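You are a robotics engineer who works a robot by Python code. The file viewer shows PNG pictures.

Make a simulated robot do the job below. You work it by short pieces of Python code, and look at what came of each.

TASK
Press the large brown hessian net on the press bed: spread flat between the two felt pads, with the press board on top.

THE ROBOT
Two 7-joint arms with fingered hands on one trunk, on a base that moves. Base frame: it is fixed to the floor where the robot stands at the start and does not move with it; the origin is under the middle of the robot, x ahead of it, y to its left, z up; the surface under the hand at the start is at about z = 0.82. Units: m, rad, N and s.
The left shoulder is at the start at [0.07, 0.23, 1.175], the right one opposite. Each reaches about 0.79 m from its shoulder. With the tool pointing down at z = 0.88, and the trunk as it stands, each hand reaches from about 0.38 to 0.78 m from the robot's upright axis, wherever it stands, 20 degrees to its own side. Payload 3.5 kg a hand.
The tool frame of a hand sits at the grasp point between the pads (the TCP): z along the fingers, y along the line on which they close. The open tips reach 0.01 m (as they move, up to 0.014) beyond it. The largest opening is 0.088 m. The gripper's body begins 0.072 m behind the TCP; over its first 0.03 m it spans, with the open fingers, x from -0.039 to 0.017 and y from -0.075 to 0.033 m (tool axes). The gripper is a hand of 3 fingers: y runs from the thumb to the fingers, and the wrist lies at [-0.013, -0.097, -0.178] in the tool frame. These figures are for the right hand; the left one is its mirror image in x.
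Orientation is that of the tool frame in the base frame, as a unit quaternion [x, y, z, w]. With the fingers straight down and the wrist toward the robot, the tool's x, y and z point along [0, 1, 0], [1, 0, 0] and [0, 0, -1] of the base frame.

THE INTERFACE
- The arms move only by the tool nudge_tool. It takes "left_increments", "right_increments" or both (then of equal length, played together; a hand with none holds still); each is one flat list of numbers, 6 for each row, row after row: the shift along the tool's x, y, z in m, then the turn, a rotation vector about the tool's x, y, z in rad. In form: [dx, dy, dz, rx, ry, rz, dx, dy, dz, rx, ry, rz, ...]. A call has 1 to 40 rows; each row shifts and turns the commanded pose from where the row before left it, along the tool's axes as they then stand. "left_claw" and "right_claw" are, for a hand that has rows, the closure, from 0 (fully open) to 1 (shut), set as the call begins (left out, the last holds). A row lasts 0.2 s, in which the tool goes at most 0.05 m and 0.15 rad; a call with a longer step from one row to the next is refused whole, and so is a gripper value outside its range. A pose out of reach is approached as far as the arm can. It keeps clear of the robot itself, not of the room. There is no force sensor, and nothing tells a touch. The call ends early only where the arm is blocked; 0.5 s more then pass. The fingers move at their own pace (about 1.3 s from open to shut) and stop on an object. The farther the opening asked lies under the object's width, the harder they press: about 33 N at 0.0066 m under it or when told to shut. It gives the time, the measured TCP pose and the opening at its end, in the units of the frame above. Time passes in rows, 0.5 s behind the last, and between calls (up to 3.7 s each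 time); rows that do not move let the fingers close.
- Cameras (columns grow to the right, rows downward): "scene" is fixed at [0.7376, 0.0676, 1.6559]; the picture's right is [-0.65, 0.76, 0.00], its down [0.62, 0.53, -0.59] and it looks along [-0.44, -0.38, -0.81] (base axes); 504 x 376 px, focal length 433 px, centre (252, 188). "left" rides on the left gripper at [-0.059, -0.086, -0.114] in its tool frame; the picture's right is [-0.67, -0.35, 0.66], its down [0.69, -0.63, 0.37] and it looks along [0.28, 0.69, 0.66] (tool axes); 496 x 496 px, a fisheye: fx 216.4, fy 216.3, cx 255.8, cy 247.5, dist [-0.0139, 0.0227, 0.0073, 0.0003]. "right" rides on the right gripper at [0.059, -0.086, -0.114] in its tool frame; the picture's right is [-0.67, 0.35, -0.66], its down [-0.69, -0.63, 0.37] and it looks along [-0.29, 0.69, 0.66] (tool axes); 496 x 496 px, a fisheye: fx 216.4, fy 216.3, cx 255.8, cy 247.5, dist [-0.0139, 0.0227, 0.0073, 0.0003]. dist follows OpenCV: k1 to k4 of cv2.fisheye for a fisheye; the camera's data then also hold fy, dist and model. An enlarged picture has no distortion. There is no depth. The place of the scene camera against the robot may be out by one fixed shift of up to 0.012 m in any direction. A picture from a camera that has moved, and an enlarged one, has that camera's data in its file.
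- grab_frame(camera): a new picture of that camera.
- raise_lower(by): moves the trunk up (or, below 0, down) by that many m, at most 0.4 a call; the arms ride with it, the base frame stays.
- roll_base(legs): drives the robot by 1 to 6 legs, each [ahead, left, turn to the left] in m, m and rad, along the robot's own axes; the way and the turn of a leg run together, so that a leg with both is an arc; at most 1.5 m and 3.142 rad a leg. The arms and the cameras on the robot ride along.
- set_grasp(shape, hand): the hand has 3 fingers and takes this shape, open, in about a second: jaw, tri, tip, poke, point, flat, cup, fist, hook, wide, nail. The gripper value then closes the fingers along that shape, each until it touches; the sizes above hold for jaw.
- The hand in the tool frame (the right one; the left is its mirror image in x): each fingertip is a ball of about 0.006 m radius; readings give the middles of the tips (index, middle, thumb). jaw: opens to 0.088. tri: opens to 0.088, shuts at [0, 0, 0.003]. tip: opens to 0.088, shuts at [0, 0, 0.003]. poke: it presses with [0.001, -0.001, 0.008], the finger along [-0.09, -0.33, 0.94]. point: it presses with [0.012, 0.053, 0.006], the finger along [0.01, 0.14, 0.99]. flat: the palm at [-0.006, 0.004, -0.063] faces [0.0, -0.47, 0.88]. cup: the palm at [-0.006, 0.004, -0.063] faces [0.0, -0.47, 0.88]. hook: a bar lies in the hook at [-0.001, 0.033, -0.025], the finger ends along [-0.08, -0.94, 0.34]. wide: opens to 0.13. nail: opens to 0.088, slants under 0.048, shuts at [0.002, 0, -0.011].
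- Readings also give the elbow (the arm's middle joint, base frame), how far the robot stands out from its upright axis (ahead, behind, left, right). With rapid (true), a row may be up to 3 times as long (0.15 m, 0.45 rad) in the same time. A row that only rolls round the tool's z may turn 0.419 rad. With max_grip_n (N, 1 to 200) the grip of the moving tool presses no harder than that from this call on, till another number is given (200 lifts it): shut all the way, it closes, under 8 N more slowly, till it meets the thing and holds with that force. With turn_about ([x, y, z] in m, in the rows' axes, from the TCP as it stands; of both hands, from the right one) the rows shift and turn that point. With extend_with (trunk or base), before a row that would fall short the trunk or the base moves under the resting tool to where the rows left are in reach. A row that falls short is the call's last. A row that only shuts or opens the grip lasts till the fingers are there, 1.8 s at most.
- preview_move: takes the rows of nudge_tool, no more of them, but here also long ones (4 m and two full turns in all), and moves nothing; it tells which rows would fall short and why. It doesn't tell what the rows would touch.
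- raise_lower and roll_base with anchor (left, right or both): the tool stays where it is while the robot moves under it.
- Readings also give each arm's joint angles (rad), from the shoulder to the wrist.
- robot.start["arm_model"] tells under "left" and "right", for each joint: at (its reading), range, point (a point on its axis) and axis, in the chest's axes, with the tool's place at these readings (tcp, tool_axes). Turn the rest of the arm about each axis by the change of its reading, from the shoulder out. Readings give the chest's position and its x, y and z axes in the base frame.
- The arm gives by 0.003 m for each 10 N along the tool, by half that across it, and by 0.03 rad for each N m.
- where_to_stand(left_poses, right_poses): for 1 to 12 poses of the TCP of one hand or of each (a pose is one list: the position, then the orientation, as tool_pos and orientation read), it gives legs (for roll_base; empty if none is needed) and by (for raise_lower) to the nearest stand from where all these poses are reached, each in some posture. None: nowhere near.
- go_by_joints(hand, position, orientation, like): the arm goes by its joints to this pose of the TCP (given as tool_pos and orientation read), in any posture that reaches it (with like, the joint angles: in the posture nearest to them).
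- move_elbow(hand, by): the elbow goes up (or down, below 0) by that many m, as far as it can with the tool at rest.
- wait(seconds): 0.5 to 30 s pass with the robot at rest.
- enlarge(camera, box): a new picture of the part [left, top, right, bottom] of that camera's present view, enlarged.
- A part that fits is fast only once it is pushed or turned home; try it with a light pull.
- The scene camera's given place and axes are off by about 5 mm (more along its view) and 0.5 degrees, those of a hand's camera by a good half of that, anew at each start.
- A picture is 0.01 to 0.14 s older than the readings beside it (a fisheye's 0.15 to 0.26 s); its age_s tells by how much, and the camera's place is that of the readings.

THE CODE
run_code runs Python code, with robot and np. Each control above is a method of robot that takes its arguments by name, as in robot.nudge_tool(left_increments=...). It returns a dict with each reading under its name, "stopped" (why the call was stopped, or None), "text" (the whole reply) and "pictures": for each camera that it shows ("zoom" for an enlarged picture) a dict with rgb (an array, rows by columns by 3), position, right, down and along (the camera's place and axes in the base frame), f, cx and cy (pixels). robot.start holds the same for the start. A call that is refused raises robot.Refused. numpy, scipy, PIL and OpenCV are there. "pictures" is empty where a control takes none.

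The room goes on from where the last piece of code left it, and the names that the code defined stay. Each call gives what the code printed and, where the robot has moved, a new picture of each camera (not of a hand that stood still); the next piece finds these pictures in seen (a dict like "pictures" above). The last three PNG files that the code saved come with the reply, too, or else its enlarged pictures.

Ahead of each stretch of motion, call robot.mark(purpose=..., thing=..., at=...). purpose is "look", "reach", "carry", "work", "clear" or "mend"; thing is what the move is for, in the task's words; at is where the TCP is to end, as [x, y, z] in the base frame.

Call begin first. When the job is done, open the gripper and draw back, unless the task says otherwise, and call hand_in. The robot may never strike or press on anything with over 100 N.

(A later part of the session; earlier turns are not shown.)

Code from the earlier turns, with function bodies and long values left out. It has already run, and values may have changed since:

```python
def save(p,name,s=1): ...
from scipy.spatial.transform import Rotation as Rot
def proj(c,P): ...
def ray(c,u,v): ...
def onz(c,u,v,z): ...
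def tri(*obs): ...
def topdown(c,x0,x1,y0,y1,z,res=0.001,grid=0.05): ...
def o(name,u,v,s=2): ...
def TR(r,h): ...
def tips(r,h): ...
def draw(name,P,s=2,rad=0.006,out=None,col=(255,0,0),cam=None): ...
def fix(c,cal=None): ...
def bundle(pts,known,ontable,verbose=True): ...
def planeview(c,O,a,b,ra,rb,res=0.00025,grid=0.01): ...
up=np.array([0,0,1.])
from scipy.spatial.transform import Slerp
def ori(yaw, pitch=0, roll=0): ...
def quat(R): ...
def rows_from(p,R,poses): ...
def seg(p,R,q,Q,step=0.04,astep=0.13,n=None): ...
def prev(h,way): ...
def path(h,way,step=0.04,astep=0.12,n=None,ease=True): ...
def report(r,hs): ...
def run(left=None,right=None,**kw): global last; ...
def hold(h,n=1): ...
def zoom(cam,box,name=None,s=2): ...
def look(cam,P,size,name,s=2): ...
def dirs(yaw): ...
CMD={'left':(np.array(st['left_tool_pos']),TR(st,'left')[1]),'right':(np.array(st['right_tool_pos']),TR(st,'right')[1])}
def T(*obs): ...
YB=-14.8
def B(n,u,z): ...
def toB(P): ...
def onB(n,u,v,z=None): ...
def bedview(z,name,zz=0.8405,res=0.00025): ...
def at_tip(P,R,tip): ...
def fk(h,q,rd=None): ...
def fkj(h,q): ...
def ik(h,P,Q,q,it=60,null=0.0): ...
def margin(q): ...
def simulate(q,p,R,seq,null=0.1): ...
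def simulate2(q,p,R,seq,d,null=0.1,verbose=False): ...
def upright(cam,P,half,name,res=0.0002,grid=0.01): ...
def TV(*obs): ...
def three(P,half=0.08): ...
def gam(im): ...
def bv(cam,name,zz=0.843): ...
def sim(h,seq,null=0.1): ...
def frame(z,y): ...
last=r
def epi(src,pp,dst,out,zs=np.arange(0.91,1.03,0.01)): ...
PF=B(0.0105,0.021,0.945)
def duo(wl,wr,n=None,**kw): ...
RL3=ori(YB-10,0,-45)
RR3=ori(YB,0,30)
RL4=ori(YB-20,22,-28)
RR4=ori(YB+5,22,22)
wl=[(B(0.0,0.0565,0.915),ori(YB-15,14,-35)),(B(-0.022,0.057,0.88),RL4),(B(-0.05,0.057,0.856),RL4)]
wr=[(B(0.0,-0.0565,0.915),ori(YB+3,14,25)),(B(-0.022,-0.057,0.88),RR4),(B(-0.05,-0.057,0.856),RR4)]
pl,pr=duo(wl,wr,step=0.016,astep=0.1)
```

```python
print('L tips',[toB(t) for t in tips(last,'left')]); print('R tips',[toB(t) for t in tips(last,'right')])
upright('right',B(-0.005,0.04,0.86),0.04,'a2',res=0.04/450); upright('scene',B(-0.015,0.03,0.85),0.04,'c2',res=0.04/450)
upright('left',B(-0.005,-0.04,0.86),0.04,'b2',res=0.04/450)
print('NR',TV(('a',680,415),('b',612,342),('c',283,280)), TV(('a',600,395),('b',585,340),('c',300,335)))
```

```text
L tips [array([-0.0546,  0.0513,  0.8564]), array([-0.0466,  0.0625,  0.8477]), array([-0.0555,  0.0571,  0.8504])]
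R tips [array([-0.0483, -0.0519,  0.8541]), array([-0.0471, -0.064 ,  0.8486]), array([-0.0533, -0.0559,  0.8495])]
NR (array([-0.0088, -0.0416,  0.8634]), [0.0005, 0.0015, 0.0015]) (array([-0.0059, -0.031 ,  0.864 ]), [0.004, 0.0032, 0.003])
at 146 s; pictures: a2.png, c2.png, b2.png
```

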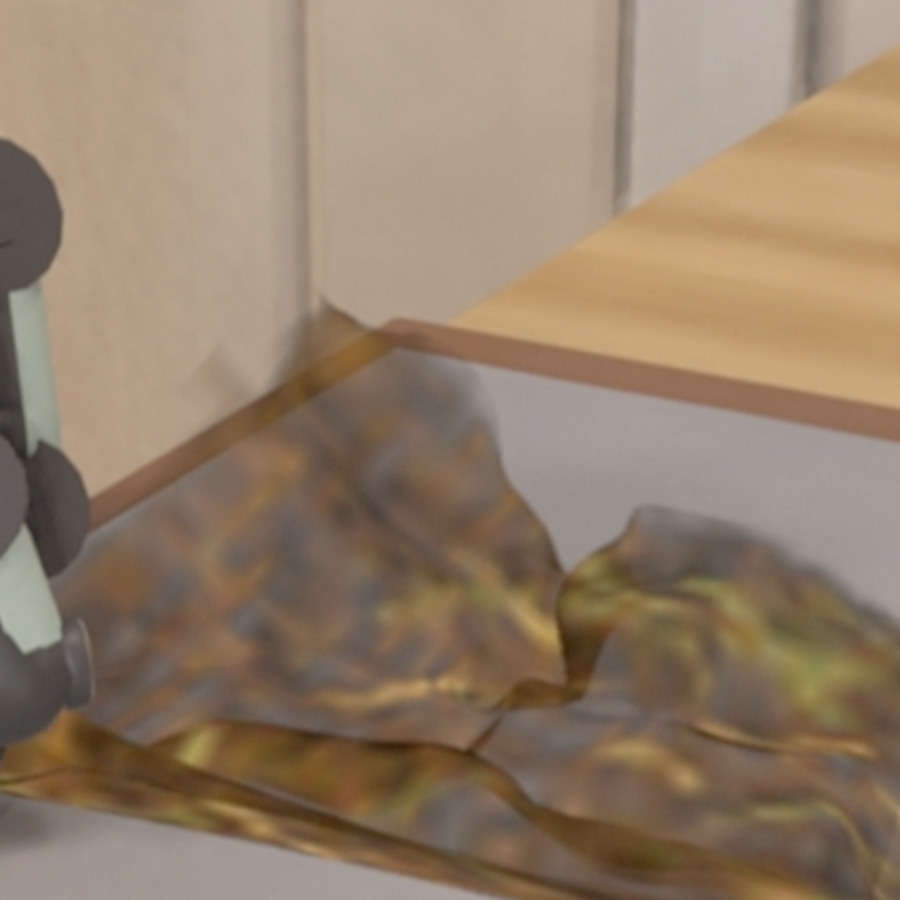

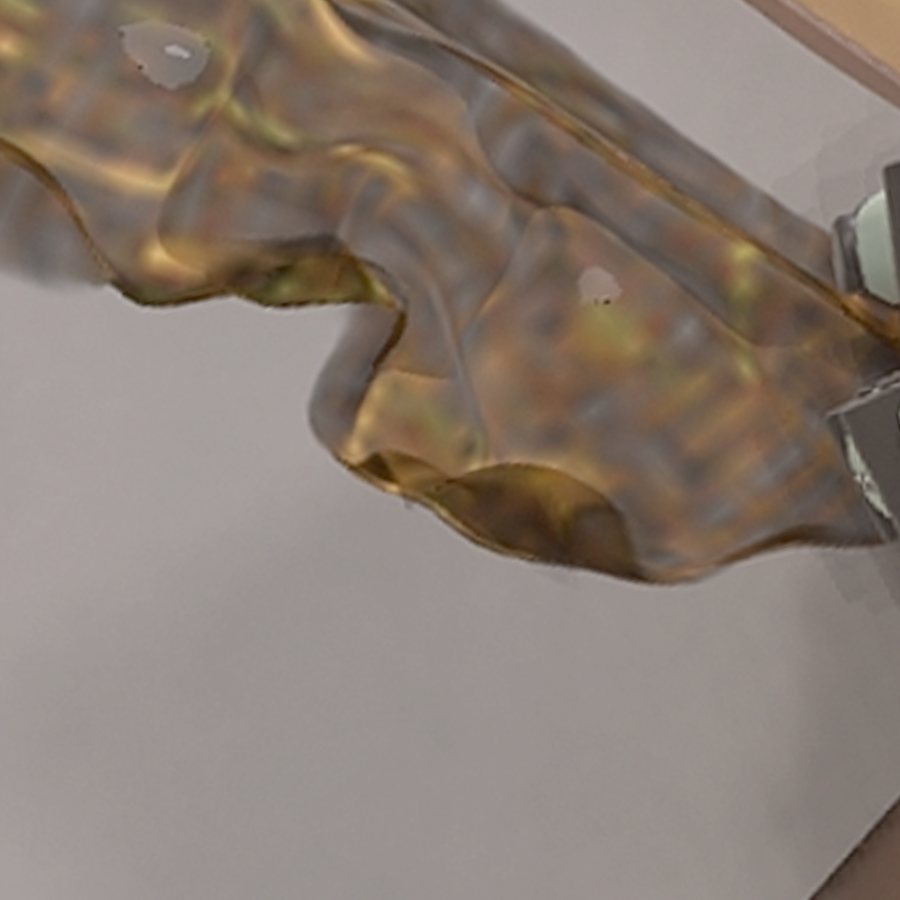

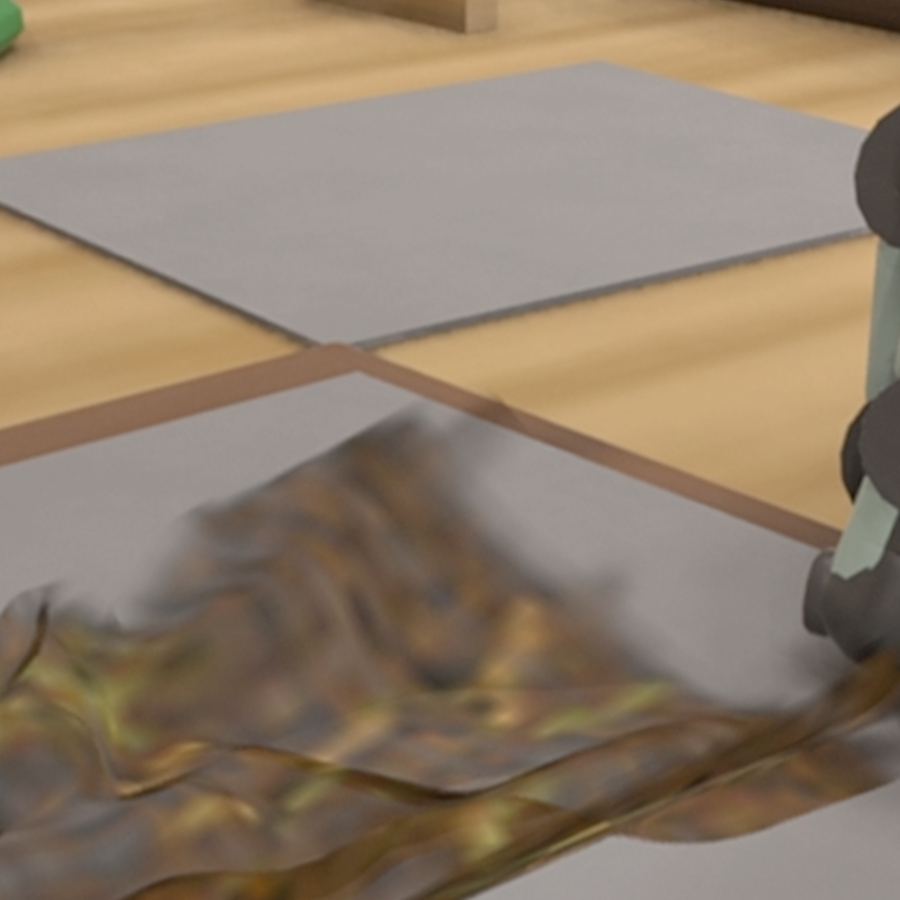

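```python
def epi2(src,pp,dst,out,zs):
    epi(src,pp,dst,out,zs)
epi2('a2',[(322,300),(222,345),(480,375),(560,570),(640,508)],'c2','ea',np.arange(0.845,0.895,0.01))
for cp in ((640,565),(610,500),(560,468),(480,470),(410,505)): print(cp,TV(('a2',322,300),('c2',*cp)),TV(('a2',480,375),('c2',*cp)))
```

```text
(640, 565) (array([-0.0071,  0.0546,  0.8722]), [0.0024, 0.0024]) (array([-0.0065,  0.0466,  0.8658]), [0.0092, 0.0092])
(610, 500) (array([-0.0104,  0.0506,  0.8739]), [0.0008, 0.0008]) (array([-0.0099,  0.0428,  0.8677]), [0.0074, 0.0074])
(560, 468) (array([-0.0109,  0.0476,  0.8747]), [0.0015, 0.0015]) (array([-0.0103,  0.0399,  0.8685]), [0.005, 0.005])
(480, 470) (array([-0.0082,  0.0452,  0.8746]), [0.0049, 0.0049]) (array([-0.0074,  0.0376,  0.8682]), [0.0016, 0.0016])
(410, 505) (array([-0.0037,  0.0448,  0.8736]), [0.0077, 0.0077]) (array([-0.0026,  0.0371,  0.867 ]), [0.0011, 0.0011])
at 146 s; pictures: ea.png
```

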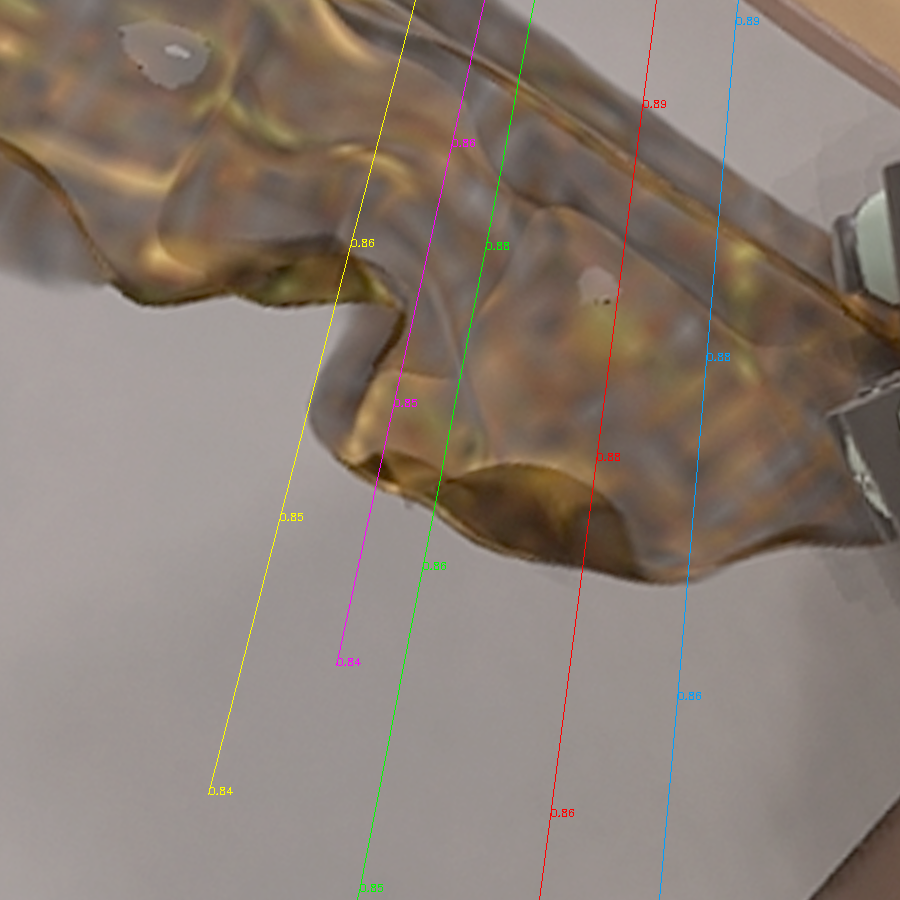

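```python
RN=ori(YB+3,0,-20); PN=B(-0.007,0.047,0.870)
g0=CMD['left'][0]
way=[(g0-RL4[:,2]*0.022+up*0.008,RL4),(B(-0.025,0.06,0.905),ori(YB-6,8,-24)),(PN-RN[:,2]*0.022,RN),(PN,RN)]
pl=hold('left',2)+path('left',way,step=0.014,astep=0.1)
t=robot.preview_move(left_increments=rows_from(*CMD['left'],pl+seg(PN,RN,B(0.036,0.056,0.853),ori(YB,-20,-25))))['text']; print(t); assert t.startswith('every')
robot.mark(purpose='reach',thing='third corner of the hessian net',at=[float(v) for v in PN])
r=run(left=pl,left_claw=0.72)
upright('right',PN,0.05,'a',res=0.05/450); upright('left',PN,0.05,'b',res=0.05/450); upright('scene',B(-0.02,0.01,0.85),0.08,'c',res=0.08/450)
```

```text
left hand would fall short: row 7, 8, 9, 10, 11, 12, 13 (row 7: joint 5 at its end (1 is at the shoulder); short by 0.006 m and 0.035 rad; another posture of the arm reaches the last pose; with extend_with the robot looks for a place from which the rows are in reach)
left fingertips at the last pose, as now bent (base frame): [[0.418, -0.097, 0.852], [0.419, -0.083, 0.844], [0.414, -0.09, 0.85]]
Traceback (most recent call last):
  File "code74", line 6, in <module>
    t=robot.preview_move(left_increments=rows_from(*CMD['left'],pl+seg(PN,RN,B(0.036,0.056,0.853),ori(YB,-20,-25))))['text']; print(t); assert t.startswith('every')
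                                                                                                                                               ~~~~~~~~~~~~^^^^^^^^^
AssertionError
at 146 s; pictures: scene
```

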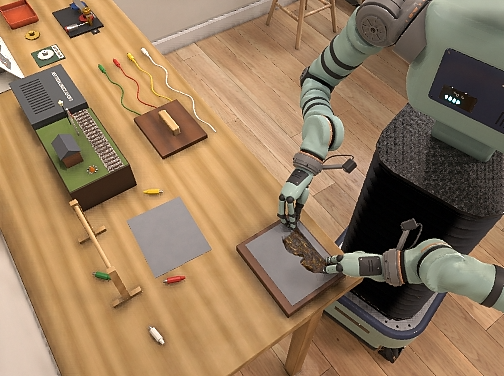

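```python
def selfmotion(h,q,P,Q,steps=14,ds=0.15,sign=1):
    q=np.array(q,float); prevv=None
    for i in range(steps):
        p,R,J,Pn=fkj(h,q); v=np.linalg.svd(J)[2][-1]
        if prevv is None:
            if (fkj(h,q+1e-3*v)[3][3][2]-Pn[3][2])*sign<0: v=-v
        elif v@prevv<0: v=-v
        prevv=v; print('   ',q.round(2),'elbow z',Pn[3][2].round(3))
        q=q+ds*v
        for k in range(3):
            p,R,J,Pn=fkj(h,q); q=q+np.linalg.pinv(J)@np.concatenate([P-p,Rot.from_matrix(Q@R.T).as_rotvec()])
ql=np.array(last['left_joint angles']); p,R,_,_=fkj('left',ql)
selfmotion('left',ql,p,R,steps=12,ds=0.3)
print('at target'); q,e,_=ik('left',PN,RN,[1.7,0.4,-1.7,1.5,-2.5,0.7,-1.6]); selfmotion('left',q,PN,RN,steps=6,ds=0.3,sign=-1)
```

```text
[ 0.89  0.65 -1.11  1.9  -2.86  0.61 -2.23] elbow z 0.975
    [ 0.99  0.69 -1.23  1.9  -2.97  0.56 -2.  ] elbow z 0.999
    [ 1.08  0.72 -1.34  1.91 -3.09  0.53 -1.78] elbow z 1.022
    [ 1.18  0.74 -1.46  1.91 -3.23  0.52 -1.56] elbow z 1.045
    [ 1.27  0.74 -1.57  1.91 -3.37  0.52 -1.34] elbow z 1.067
    [ 1.37  0.74 -1.68  1.91 -3.51  0.54 -1.12] elbow z 1.09
    [ 1.47  0.72 -1.8   1.91 -3.65  0.58 -0.91] elbow z 1.113
    [ 1.58  0.69 -1.93  1.9  -3.78  0.63 -0.72] elbow z 1.138
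    [ 1.7   0.64 -2.07  1.9  -3.9   0.71 -0.53] elbow z 1.164
    [ 1.81  0.56 -2.21  1.9  -3.99  0.81 -0.36] elbow z 1.19
    [ 1.92  0.46 -2.36  1.89 -4.06  0.93 -0.2 ] elbow z 1.214
    [ 2.03  0.33 -2.5   1.88 -4.11  1.06 -0.05] elbow z 1.233
at target
    [ 1.69  0.5  -1.73  1.72 -2.67  0.95 -1.44] elbow z 1.159
    [ 1.56  0.52 -1.58  1.72 -2.72  1.06 -1.61] elbow z 1.124
    [ 1.42  0.51 -1.42  1.72 -2.79  1.18 -1.79] elbow z 1.087
    [ 1.29  0.47 -1.27  1.72 -2.87  1.29 -1.96] elbow z 1.051
    [ 1.17  0.42 -1.12  1.72 -2.96  1.39 -2.13] elbow z 1.015
    [ 1.05  0.35 -0.98  1.71 -3.07  1.49 -2.3 ] elbow z 0.981
at 146 s; pictures: none, as the robot has not moved
```

```python
for (y1,p1,r1) in ((0,0,-40),(0,0,-50),(-10,0,-35),(-20,0,-30),(-15,-10,-35),(-25,0,-20),(-30,0,-10),(0,-10,-45)):
    RN=ori(YB+y1,p1,r1)
    way=[(g0-RL4[:,2]*0.022+up*0.008,RL4),(B(-0.025,0.065,0.90),Slerp([0,1],Rot.from_matrix([RL4,RN]))(0.6).as_matrix()),(PN-RN[:,2]*0.022,RN),(PN,RN)]
    pl=path('left',way,step=0.014,astep=0.1)
    t=robot.preview_move(left_increments=rows_from(*CMD['left'],pl+seg(PN,RN,B(0.036,0.056,0.853),ori(YB+y1,p1-15,r1))))['text']; print((y1,p1,r1),len(pl),t.split('\n')[0][:150])
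```

```text
(0, 0, -40) 11 every row is in reach
(0, 0, -50) 12 every row is in reach
(-10, 0, -35) 10 every row is in reach
(-20, 0, -30) 10 every row is in reach
(-15, -10, -35) 11 every row is in reach
(-25, 0, -20) 10 every row is in reach
(-30, 0, -10) 11 every row is in reach
(0, -10, -45) 13 every row is in reach
at 146 s; pictures: scene
```

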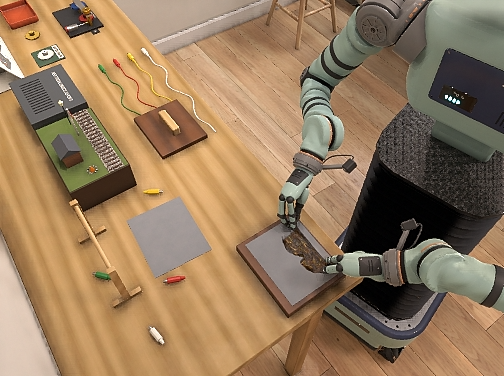

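```python
RN=ori(YB,0,-40); PN=B(-0.007,0.0485,0.870)
way=[(g0-RL4[:,2]*0.022+up*0.008,RL4),(B(-0.025,0.068,0.895),Slerp([0,1],Rot.from_matrix([RL4,RN]))(0.6).as_matrix()),(PN-RN[:,2]*0.022,RN),(PN,RN)]
pl=hold('left',2)+path('left',way,step=0.014,astep=0.1)
robot.mark(purpose='reach',thing='third corner of the hessian net',at=[float(v) for v in PN])
r=run(left=pl,left_claw=0.72)
upright('right',PN,0.05,'a',res=0.05/450); upright('left',PN,0.05,'b',res=0.05/450); upright('scene',B(-0.02,0.01,0.85),0.08,'c',res=0.08/450)
```

```text
t 150.1 stopped None chest [-0.0956, -0.0008, 1.148]
left pos [ 0.3748 -0.0859  0.8685] err [-0.0025  0.001  -0.0015] rot err [-0.003   0.0006  0.0018] w 0.026
  tips tool [[-0.0053, 0.0185, 0.0032], [0.0087, 0.019, 0.0033], [0.001, -0.019, 0.0015]] 
  tips [[0.3911, -0.0965, 0.8695], [0.3943, -0.0863, 0.8604], [0.3564, -0.0813, 0.8667]] 
  q [0.997, 0.52, -1.023, 1.74, -2.712, 0.942, -2.044] elbow [0.1957, 0.3219, 0.9807]
at 152 s; pictures: scene, left, a.png, b.png, c.png
```

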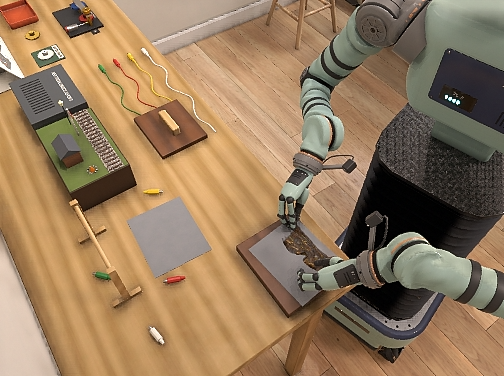

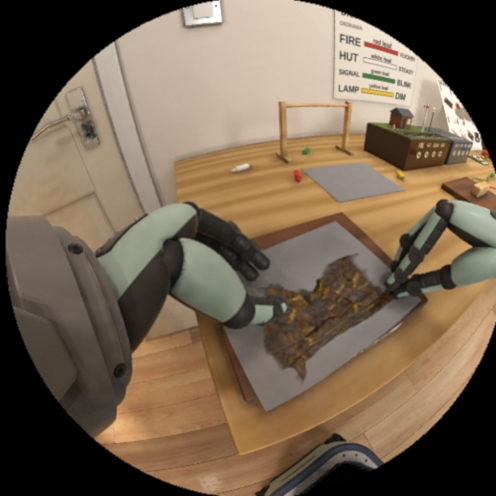

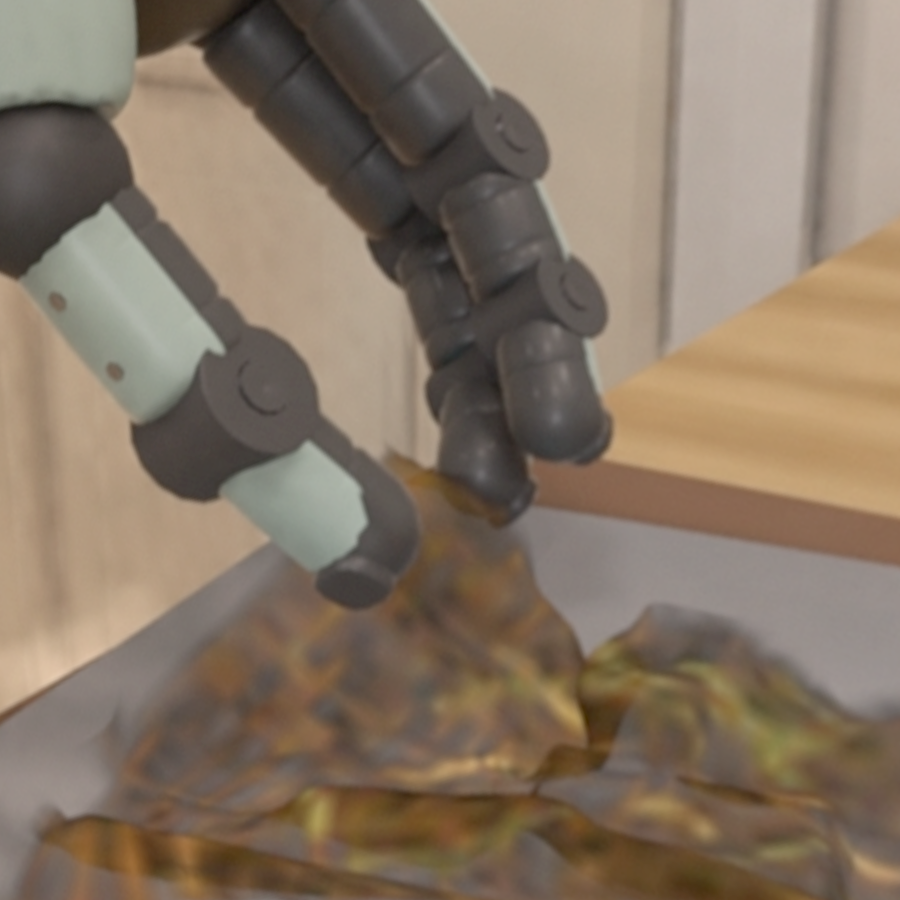

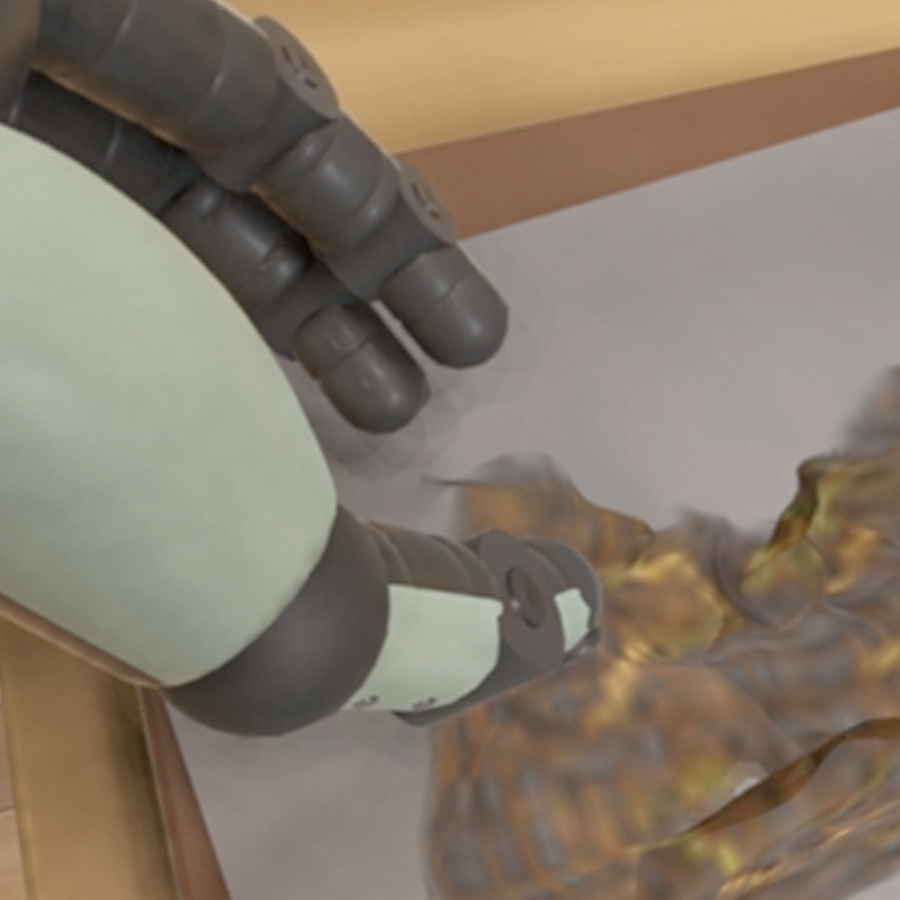

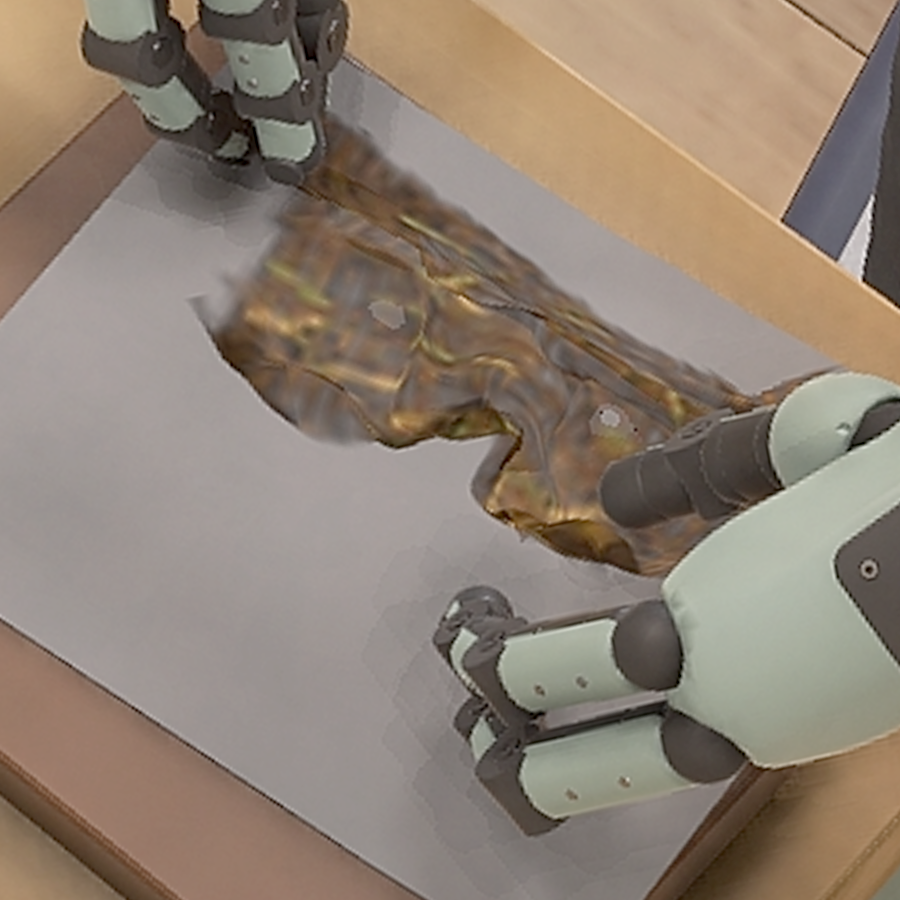

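```python
bv('scene','p1',0.842); bv('left','p2',0.842)
print('NL',TV(('a',387,450),('b',422,480)),TV(('a',500,520),('b',545,462)), 'L tips',[toB(t) for t in tips(last,'left')])
```

```text
NL (array([-0.0113,  0.0533,  0.8709]), [0.0007, 0.0007]) (array([-0.0103,  0.0388,  0.8657]), [0.0015, 0.0015]) L tips [array([0.0088, 0.0428, 0.8695]), array([0.0093, 0.0534, 0.8604]), array([-0.0287,  0.0486,  0.8667])]
at 157 s; pictures: p1.png, p2.png
```

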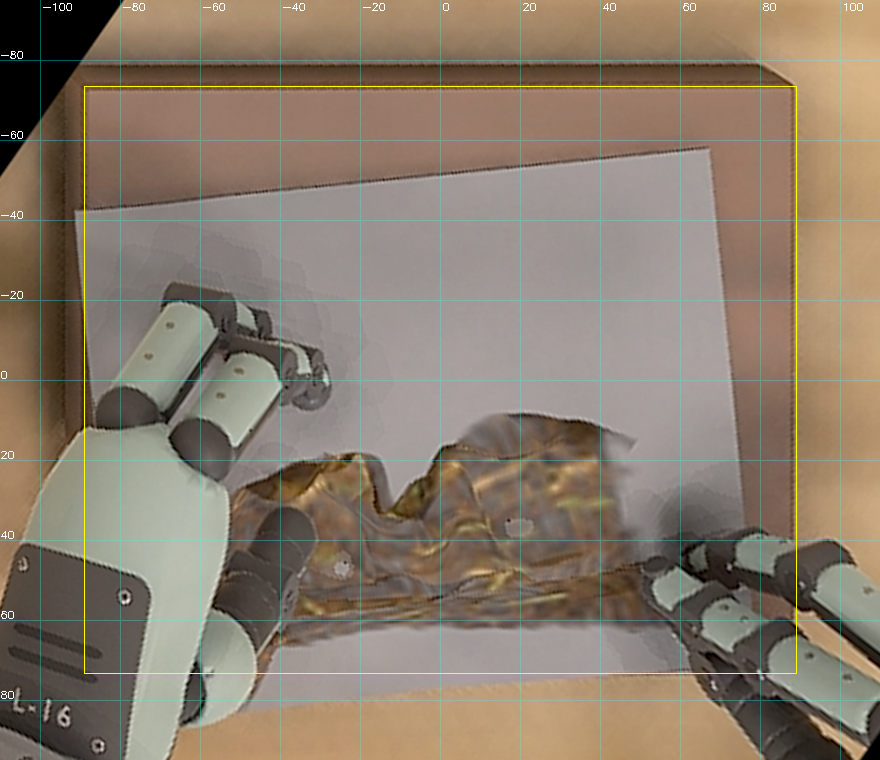

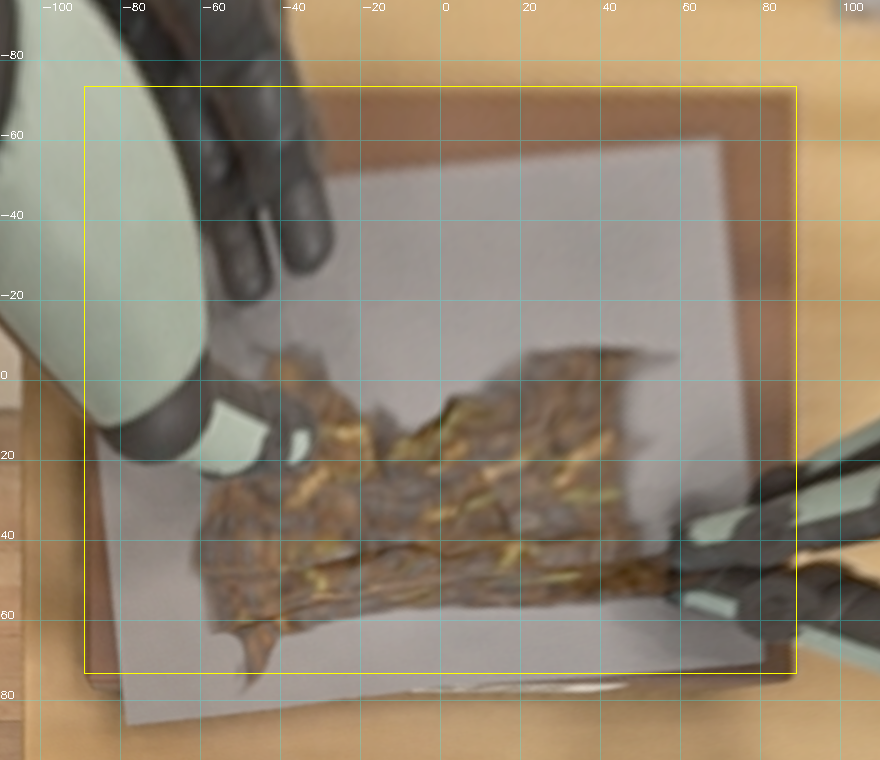

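```python
g=PN+RN[:,2]*0.002
r=run(left=[(g,RN)]*10,left_claw=1.0,max_grip_n=4)
upright('right',PN,0.05,'a',res=0.05/450); upright('left',PN,0.05,'b',res=0.05/450)
```

```text
t 163.0 stopped None chest [-0.0956, -0.0008, 1.148]
left pos [ 0.3746 -0.088   0.8685] err [-0.0024  0.0002  0.    ] rot err [-0.003   0.0006  0.0018] w 0.0001
  tips tool [[-0.0058, 0.002, 0.0028], [0.0102, -0.0005, 0.0047], [-0.0003, -0.0052, 0.0042]] 
  tips [[0.375, -0.0945, 0.8701], [0.3753, -0.0833, 0.8583], [0.3688, -0.0895, 0.8655]] 
  q [0.997, 0.517, -1.025, 1.74, -2.717, 0.942, -2.04] elbow [0.1989, 0.3202, 0.9836]
at 164 s; pictures: scene, left, a.png, b.png
```

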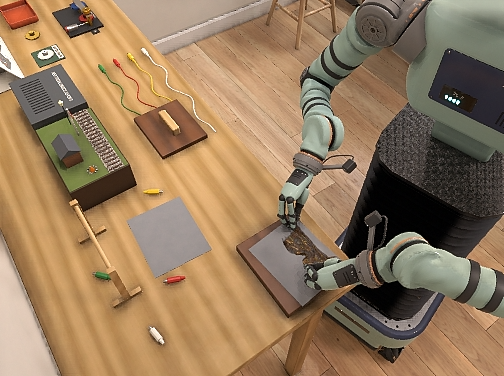

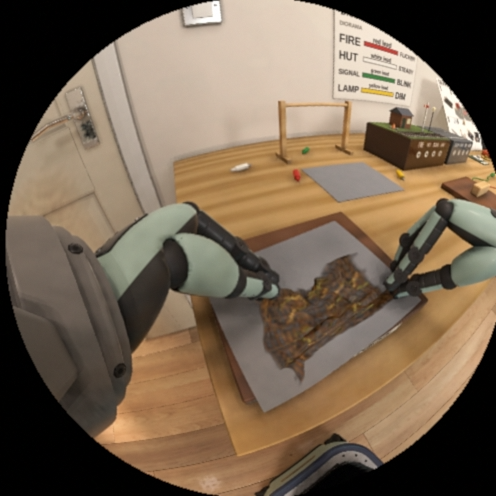

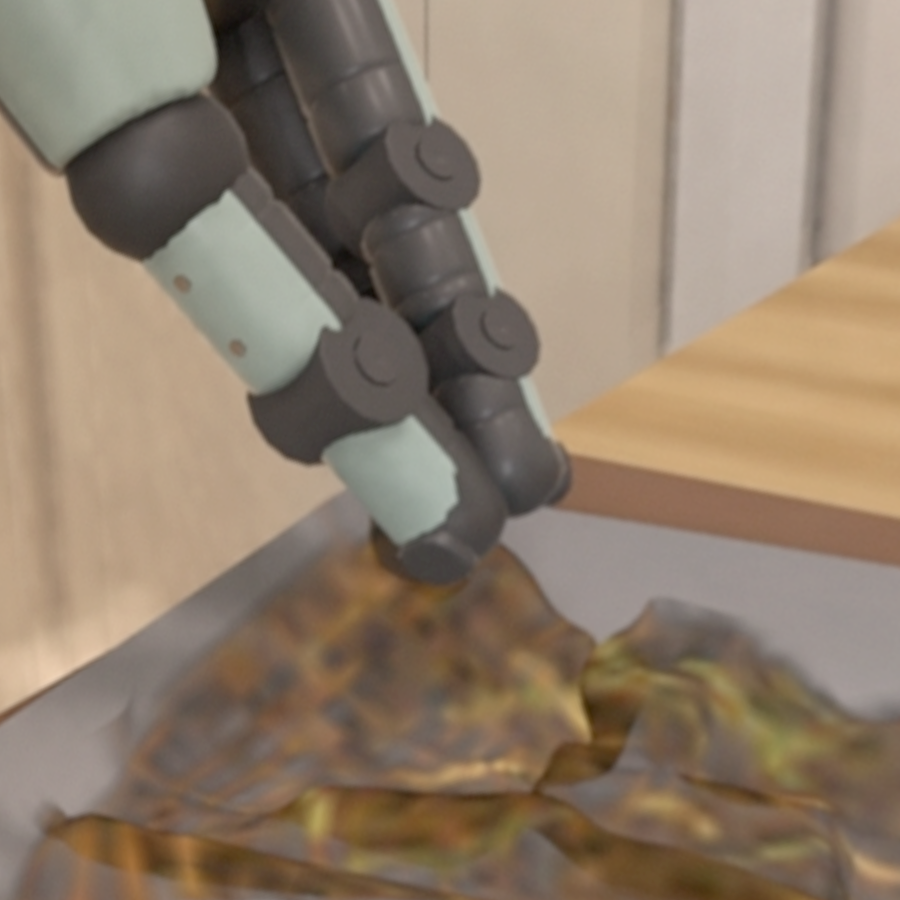

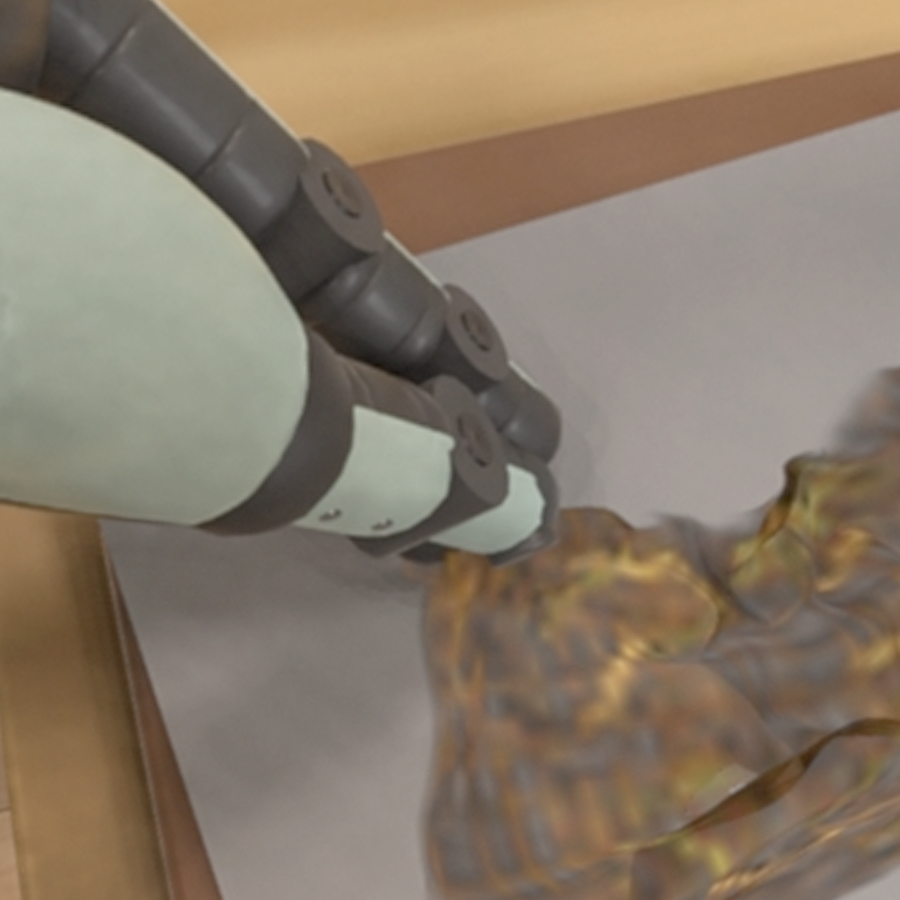

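```python
RN2=ori(YB-3,-15,-36); g=B(0.024,0.065,0.862)
robot.mark(purpose='work',thing='large brown hessian net',at=[float(v) for v in g])
r=run(left=path('left',[(g,RN2)],n=6))
print('tips',[toB(t) for t in tips(last,'left')])
upright('right',B(-0.01,0,0.85),0.085,'a',res=0.085/450); bv('left','p2'); bv('scene','p1')
```

```text
t 165.5 stopped None chest [-0.0942, -0.0007, 1.1491]
left pos [ 0.4106 -0.0786  0.8612] err [-0.0009  0.0003 -0.0008] rot err [-0.0023  0.0019  0.0028] w 0.0001
  tips tool [[-0.0048, 0.0015, 0.0022], [0.0102, -0.0005, 0.0047], [-0.0006, -0.003, 0.0042]] 
  tips [[0.4107, -0.0841, 0.8618], [0.4094, -0.0725, 0.8519], [0.4062, -0.0803, 0.859]] 
  q [1.204, 0.475, -1.077, 1.414, -2.231, 1.049, -2.368] elbow [0.2323, 0.2916, 1.0328]
tips [array([0.0245, 0.0598, 0.8618]), array([0.0203, 0.0706, 0.8519]), array([0.0192, 0.0623, 0.859 ])]
at 168 s; pictures: scene, left, a.png, p2.png, p1.png
```

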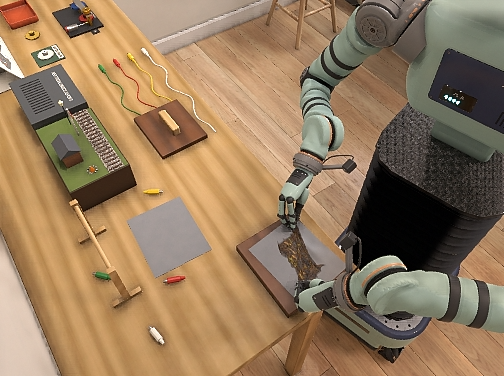

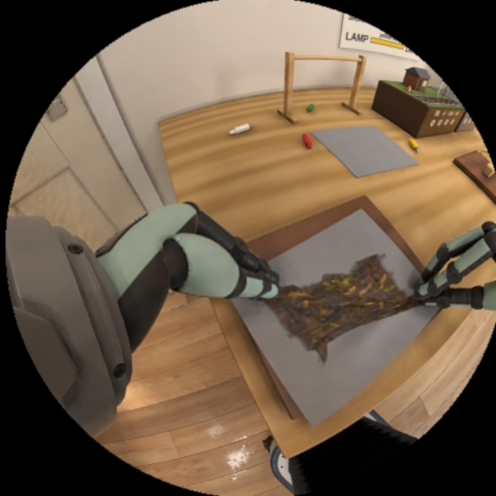

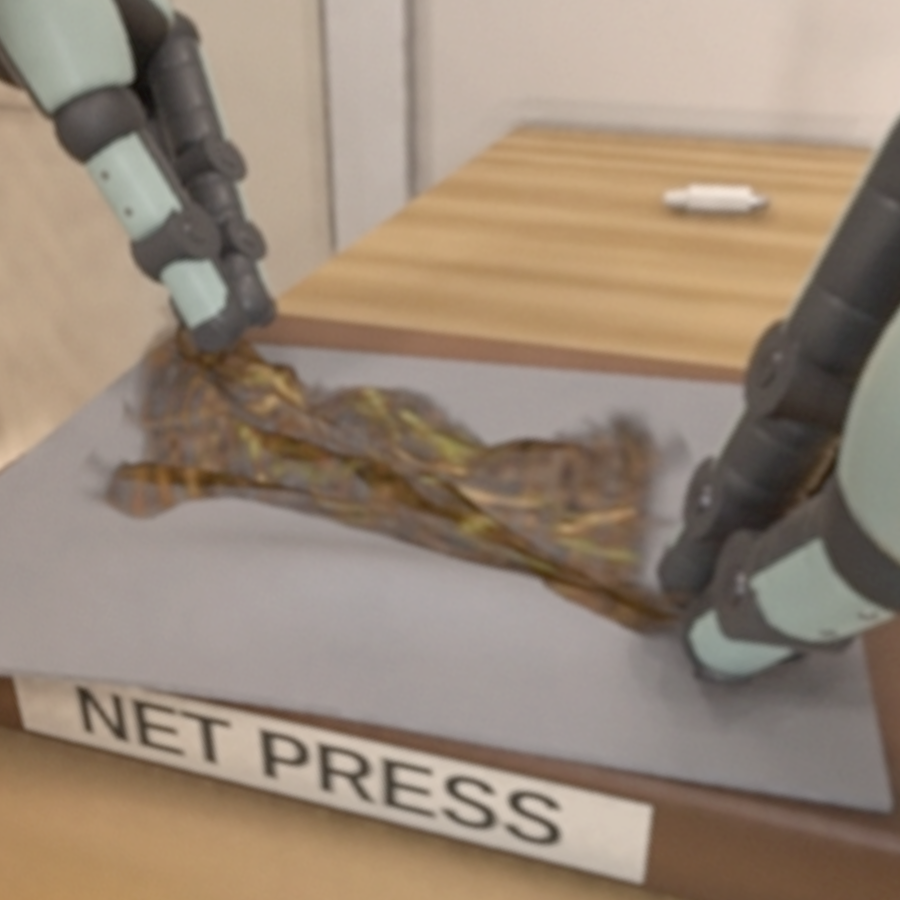

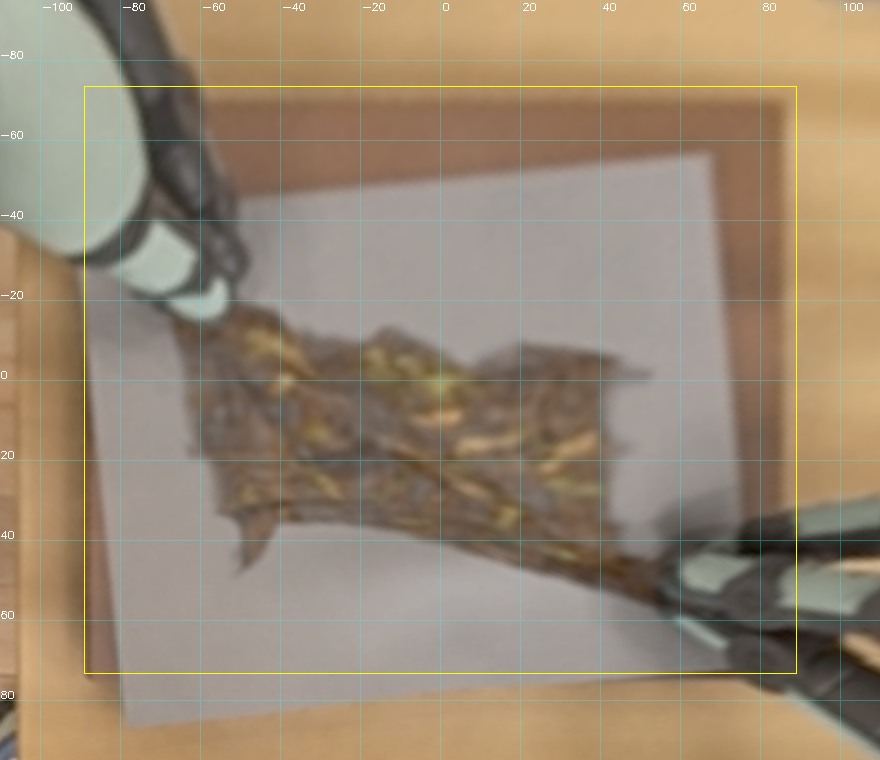

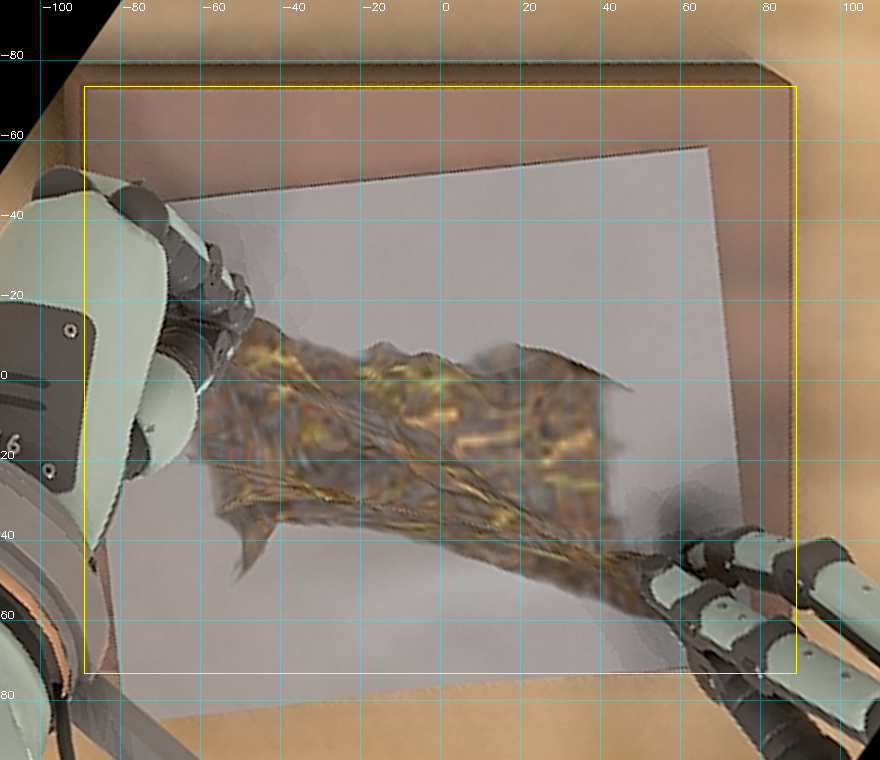

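```python
bv('scene','s'); bv('left','l'); bv('right','r')
```

```text
at 169 s; pictures: s.png, l.png, r.png
```

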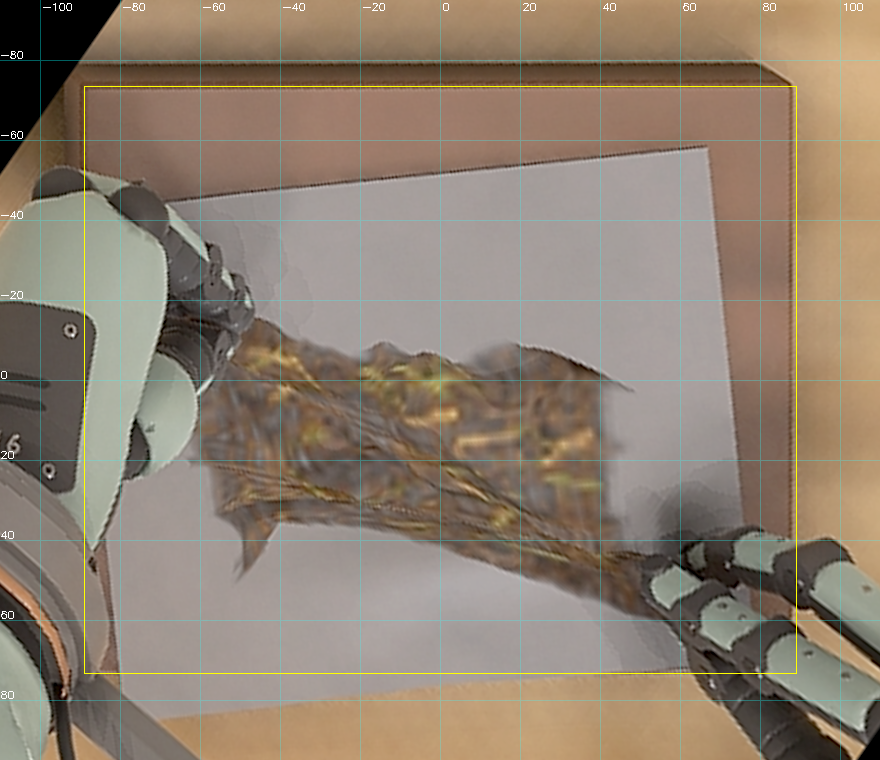

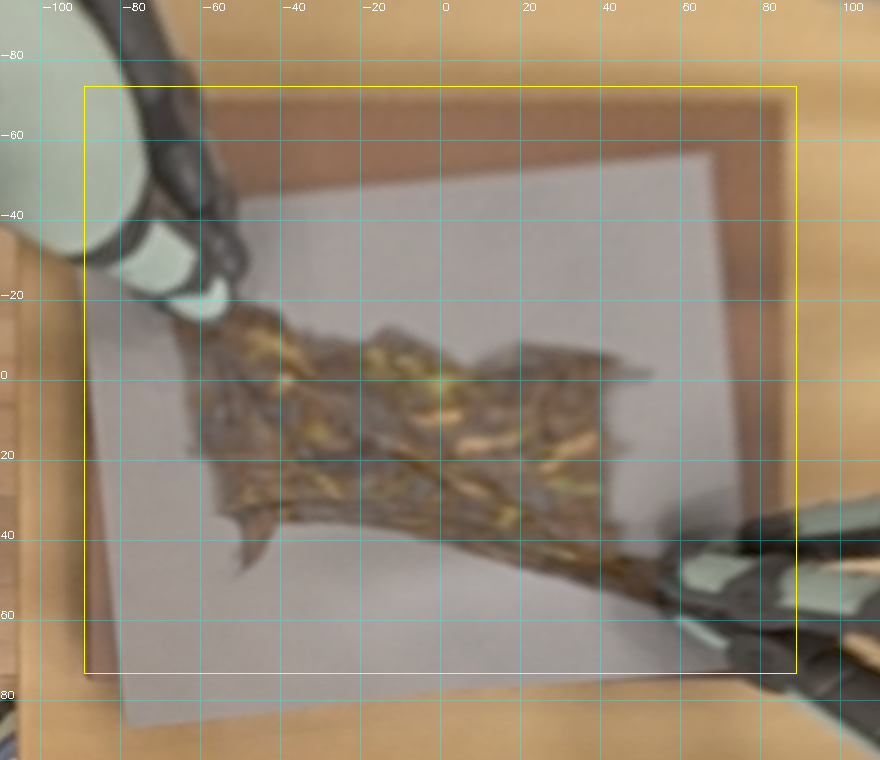

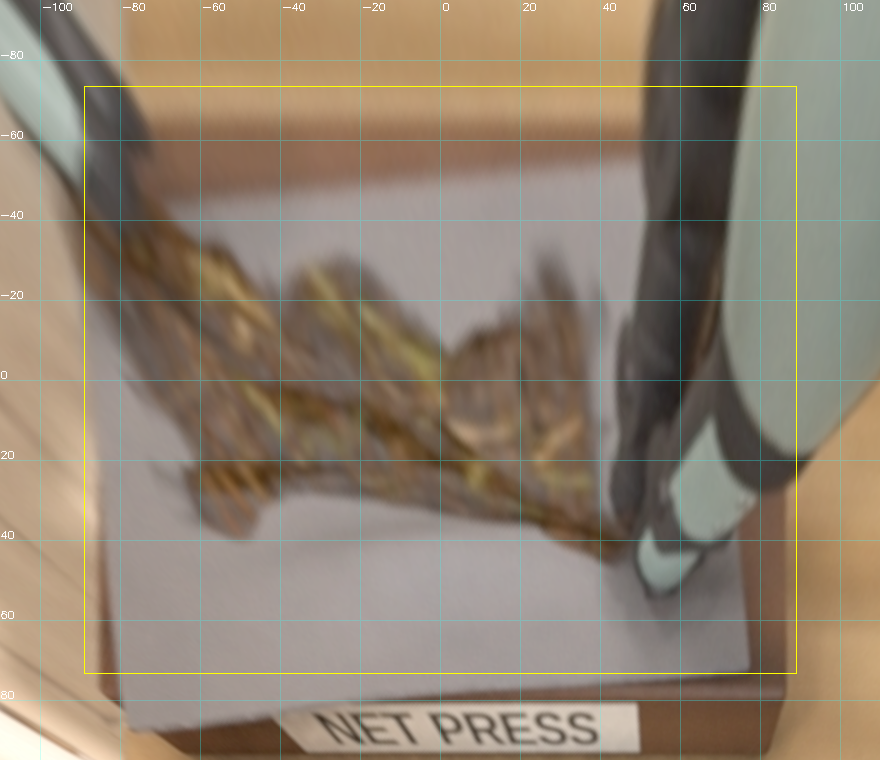

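```python
three(B(-0.015,0.0,0.85),0.09)
```

```text
at 169 s; pictures: a.png, b.png, c.png
```

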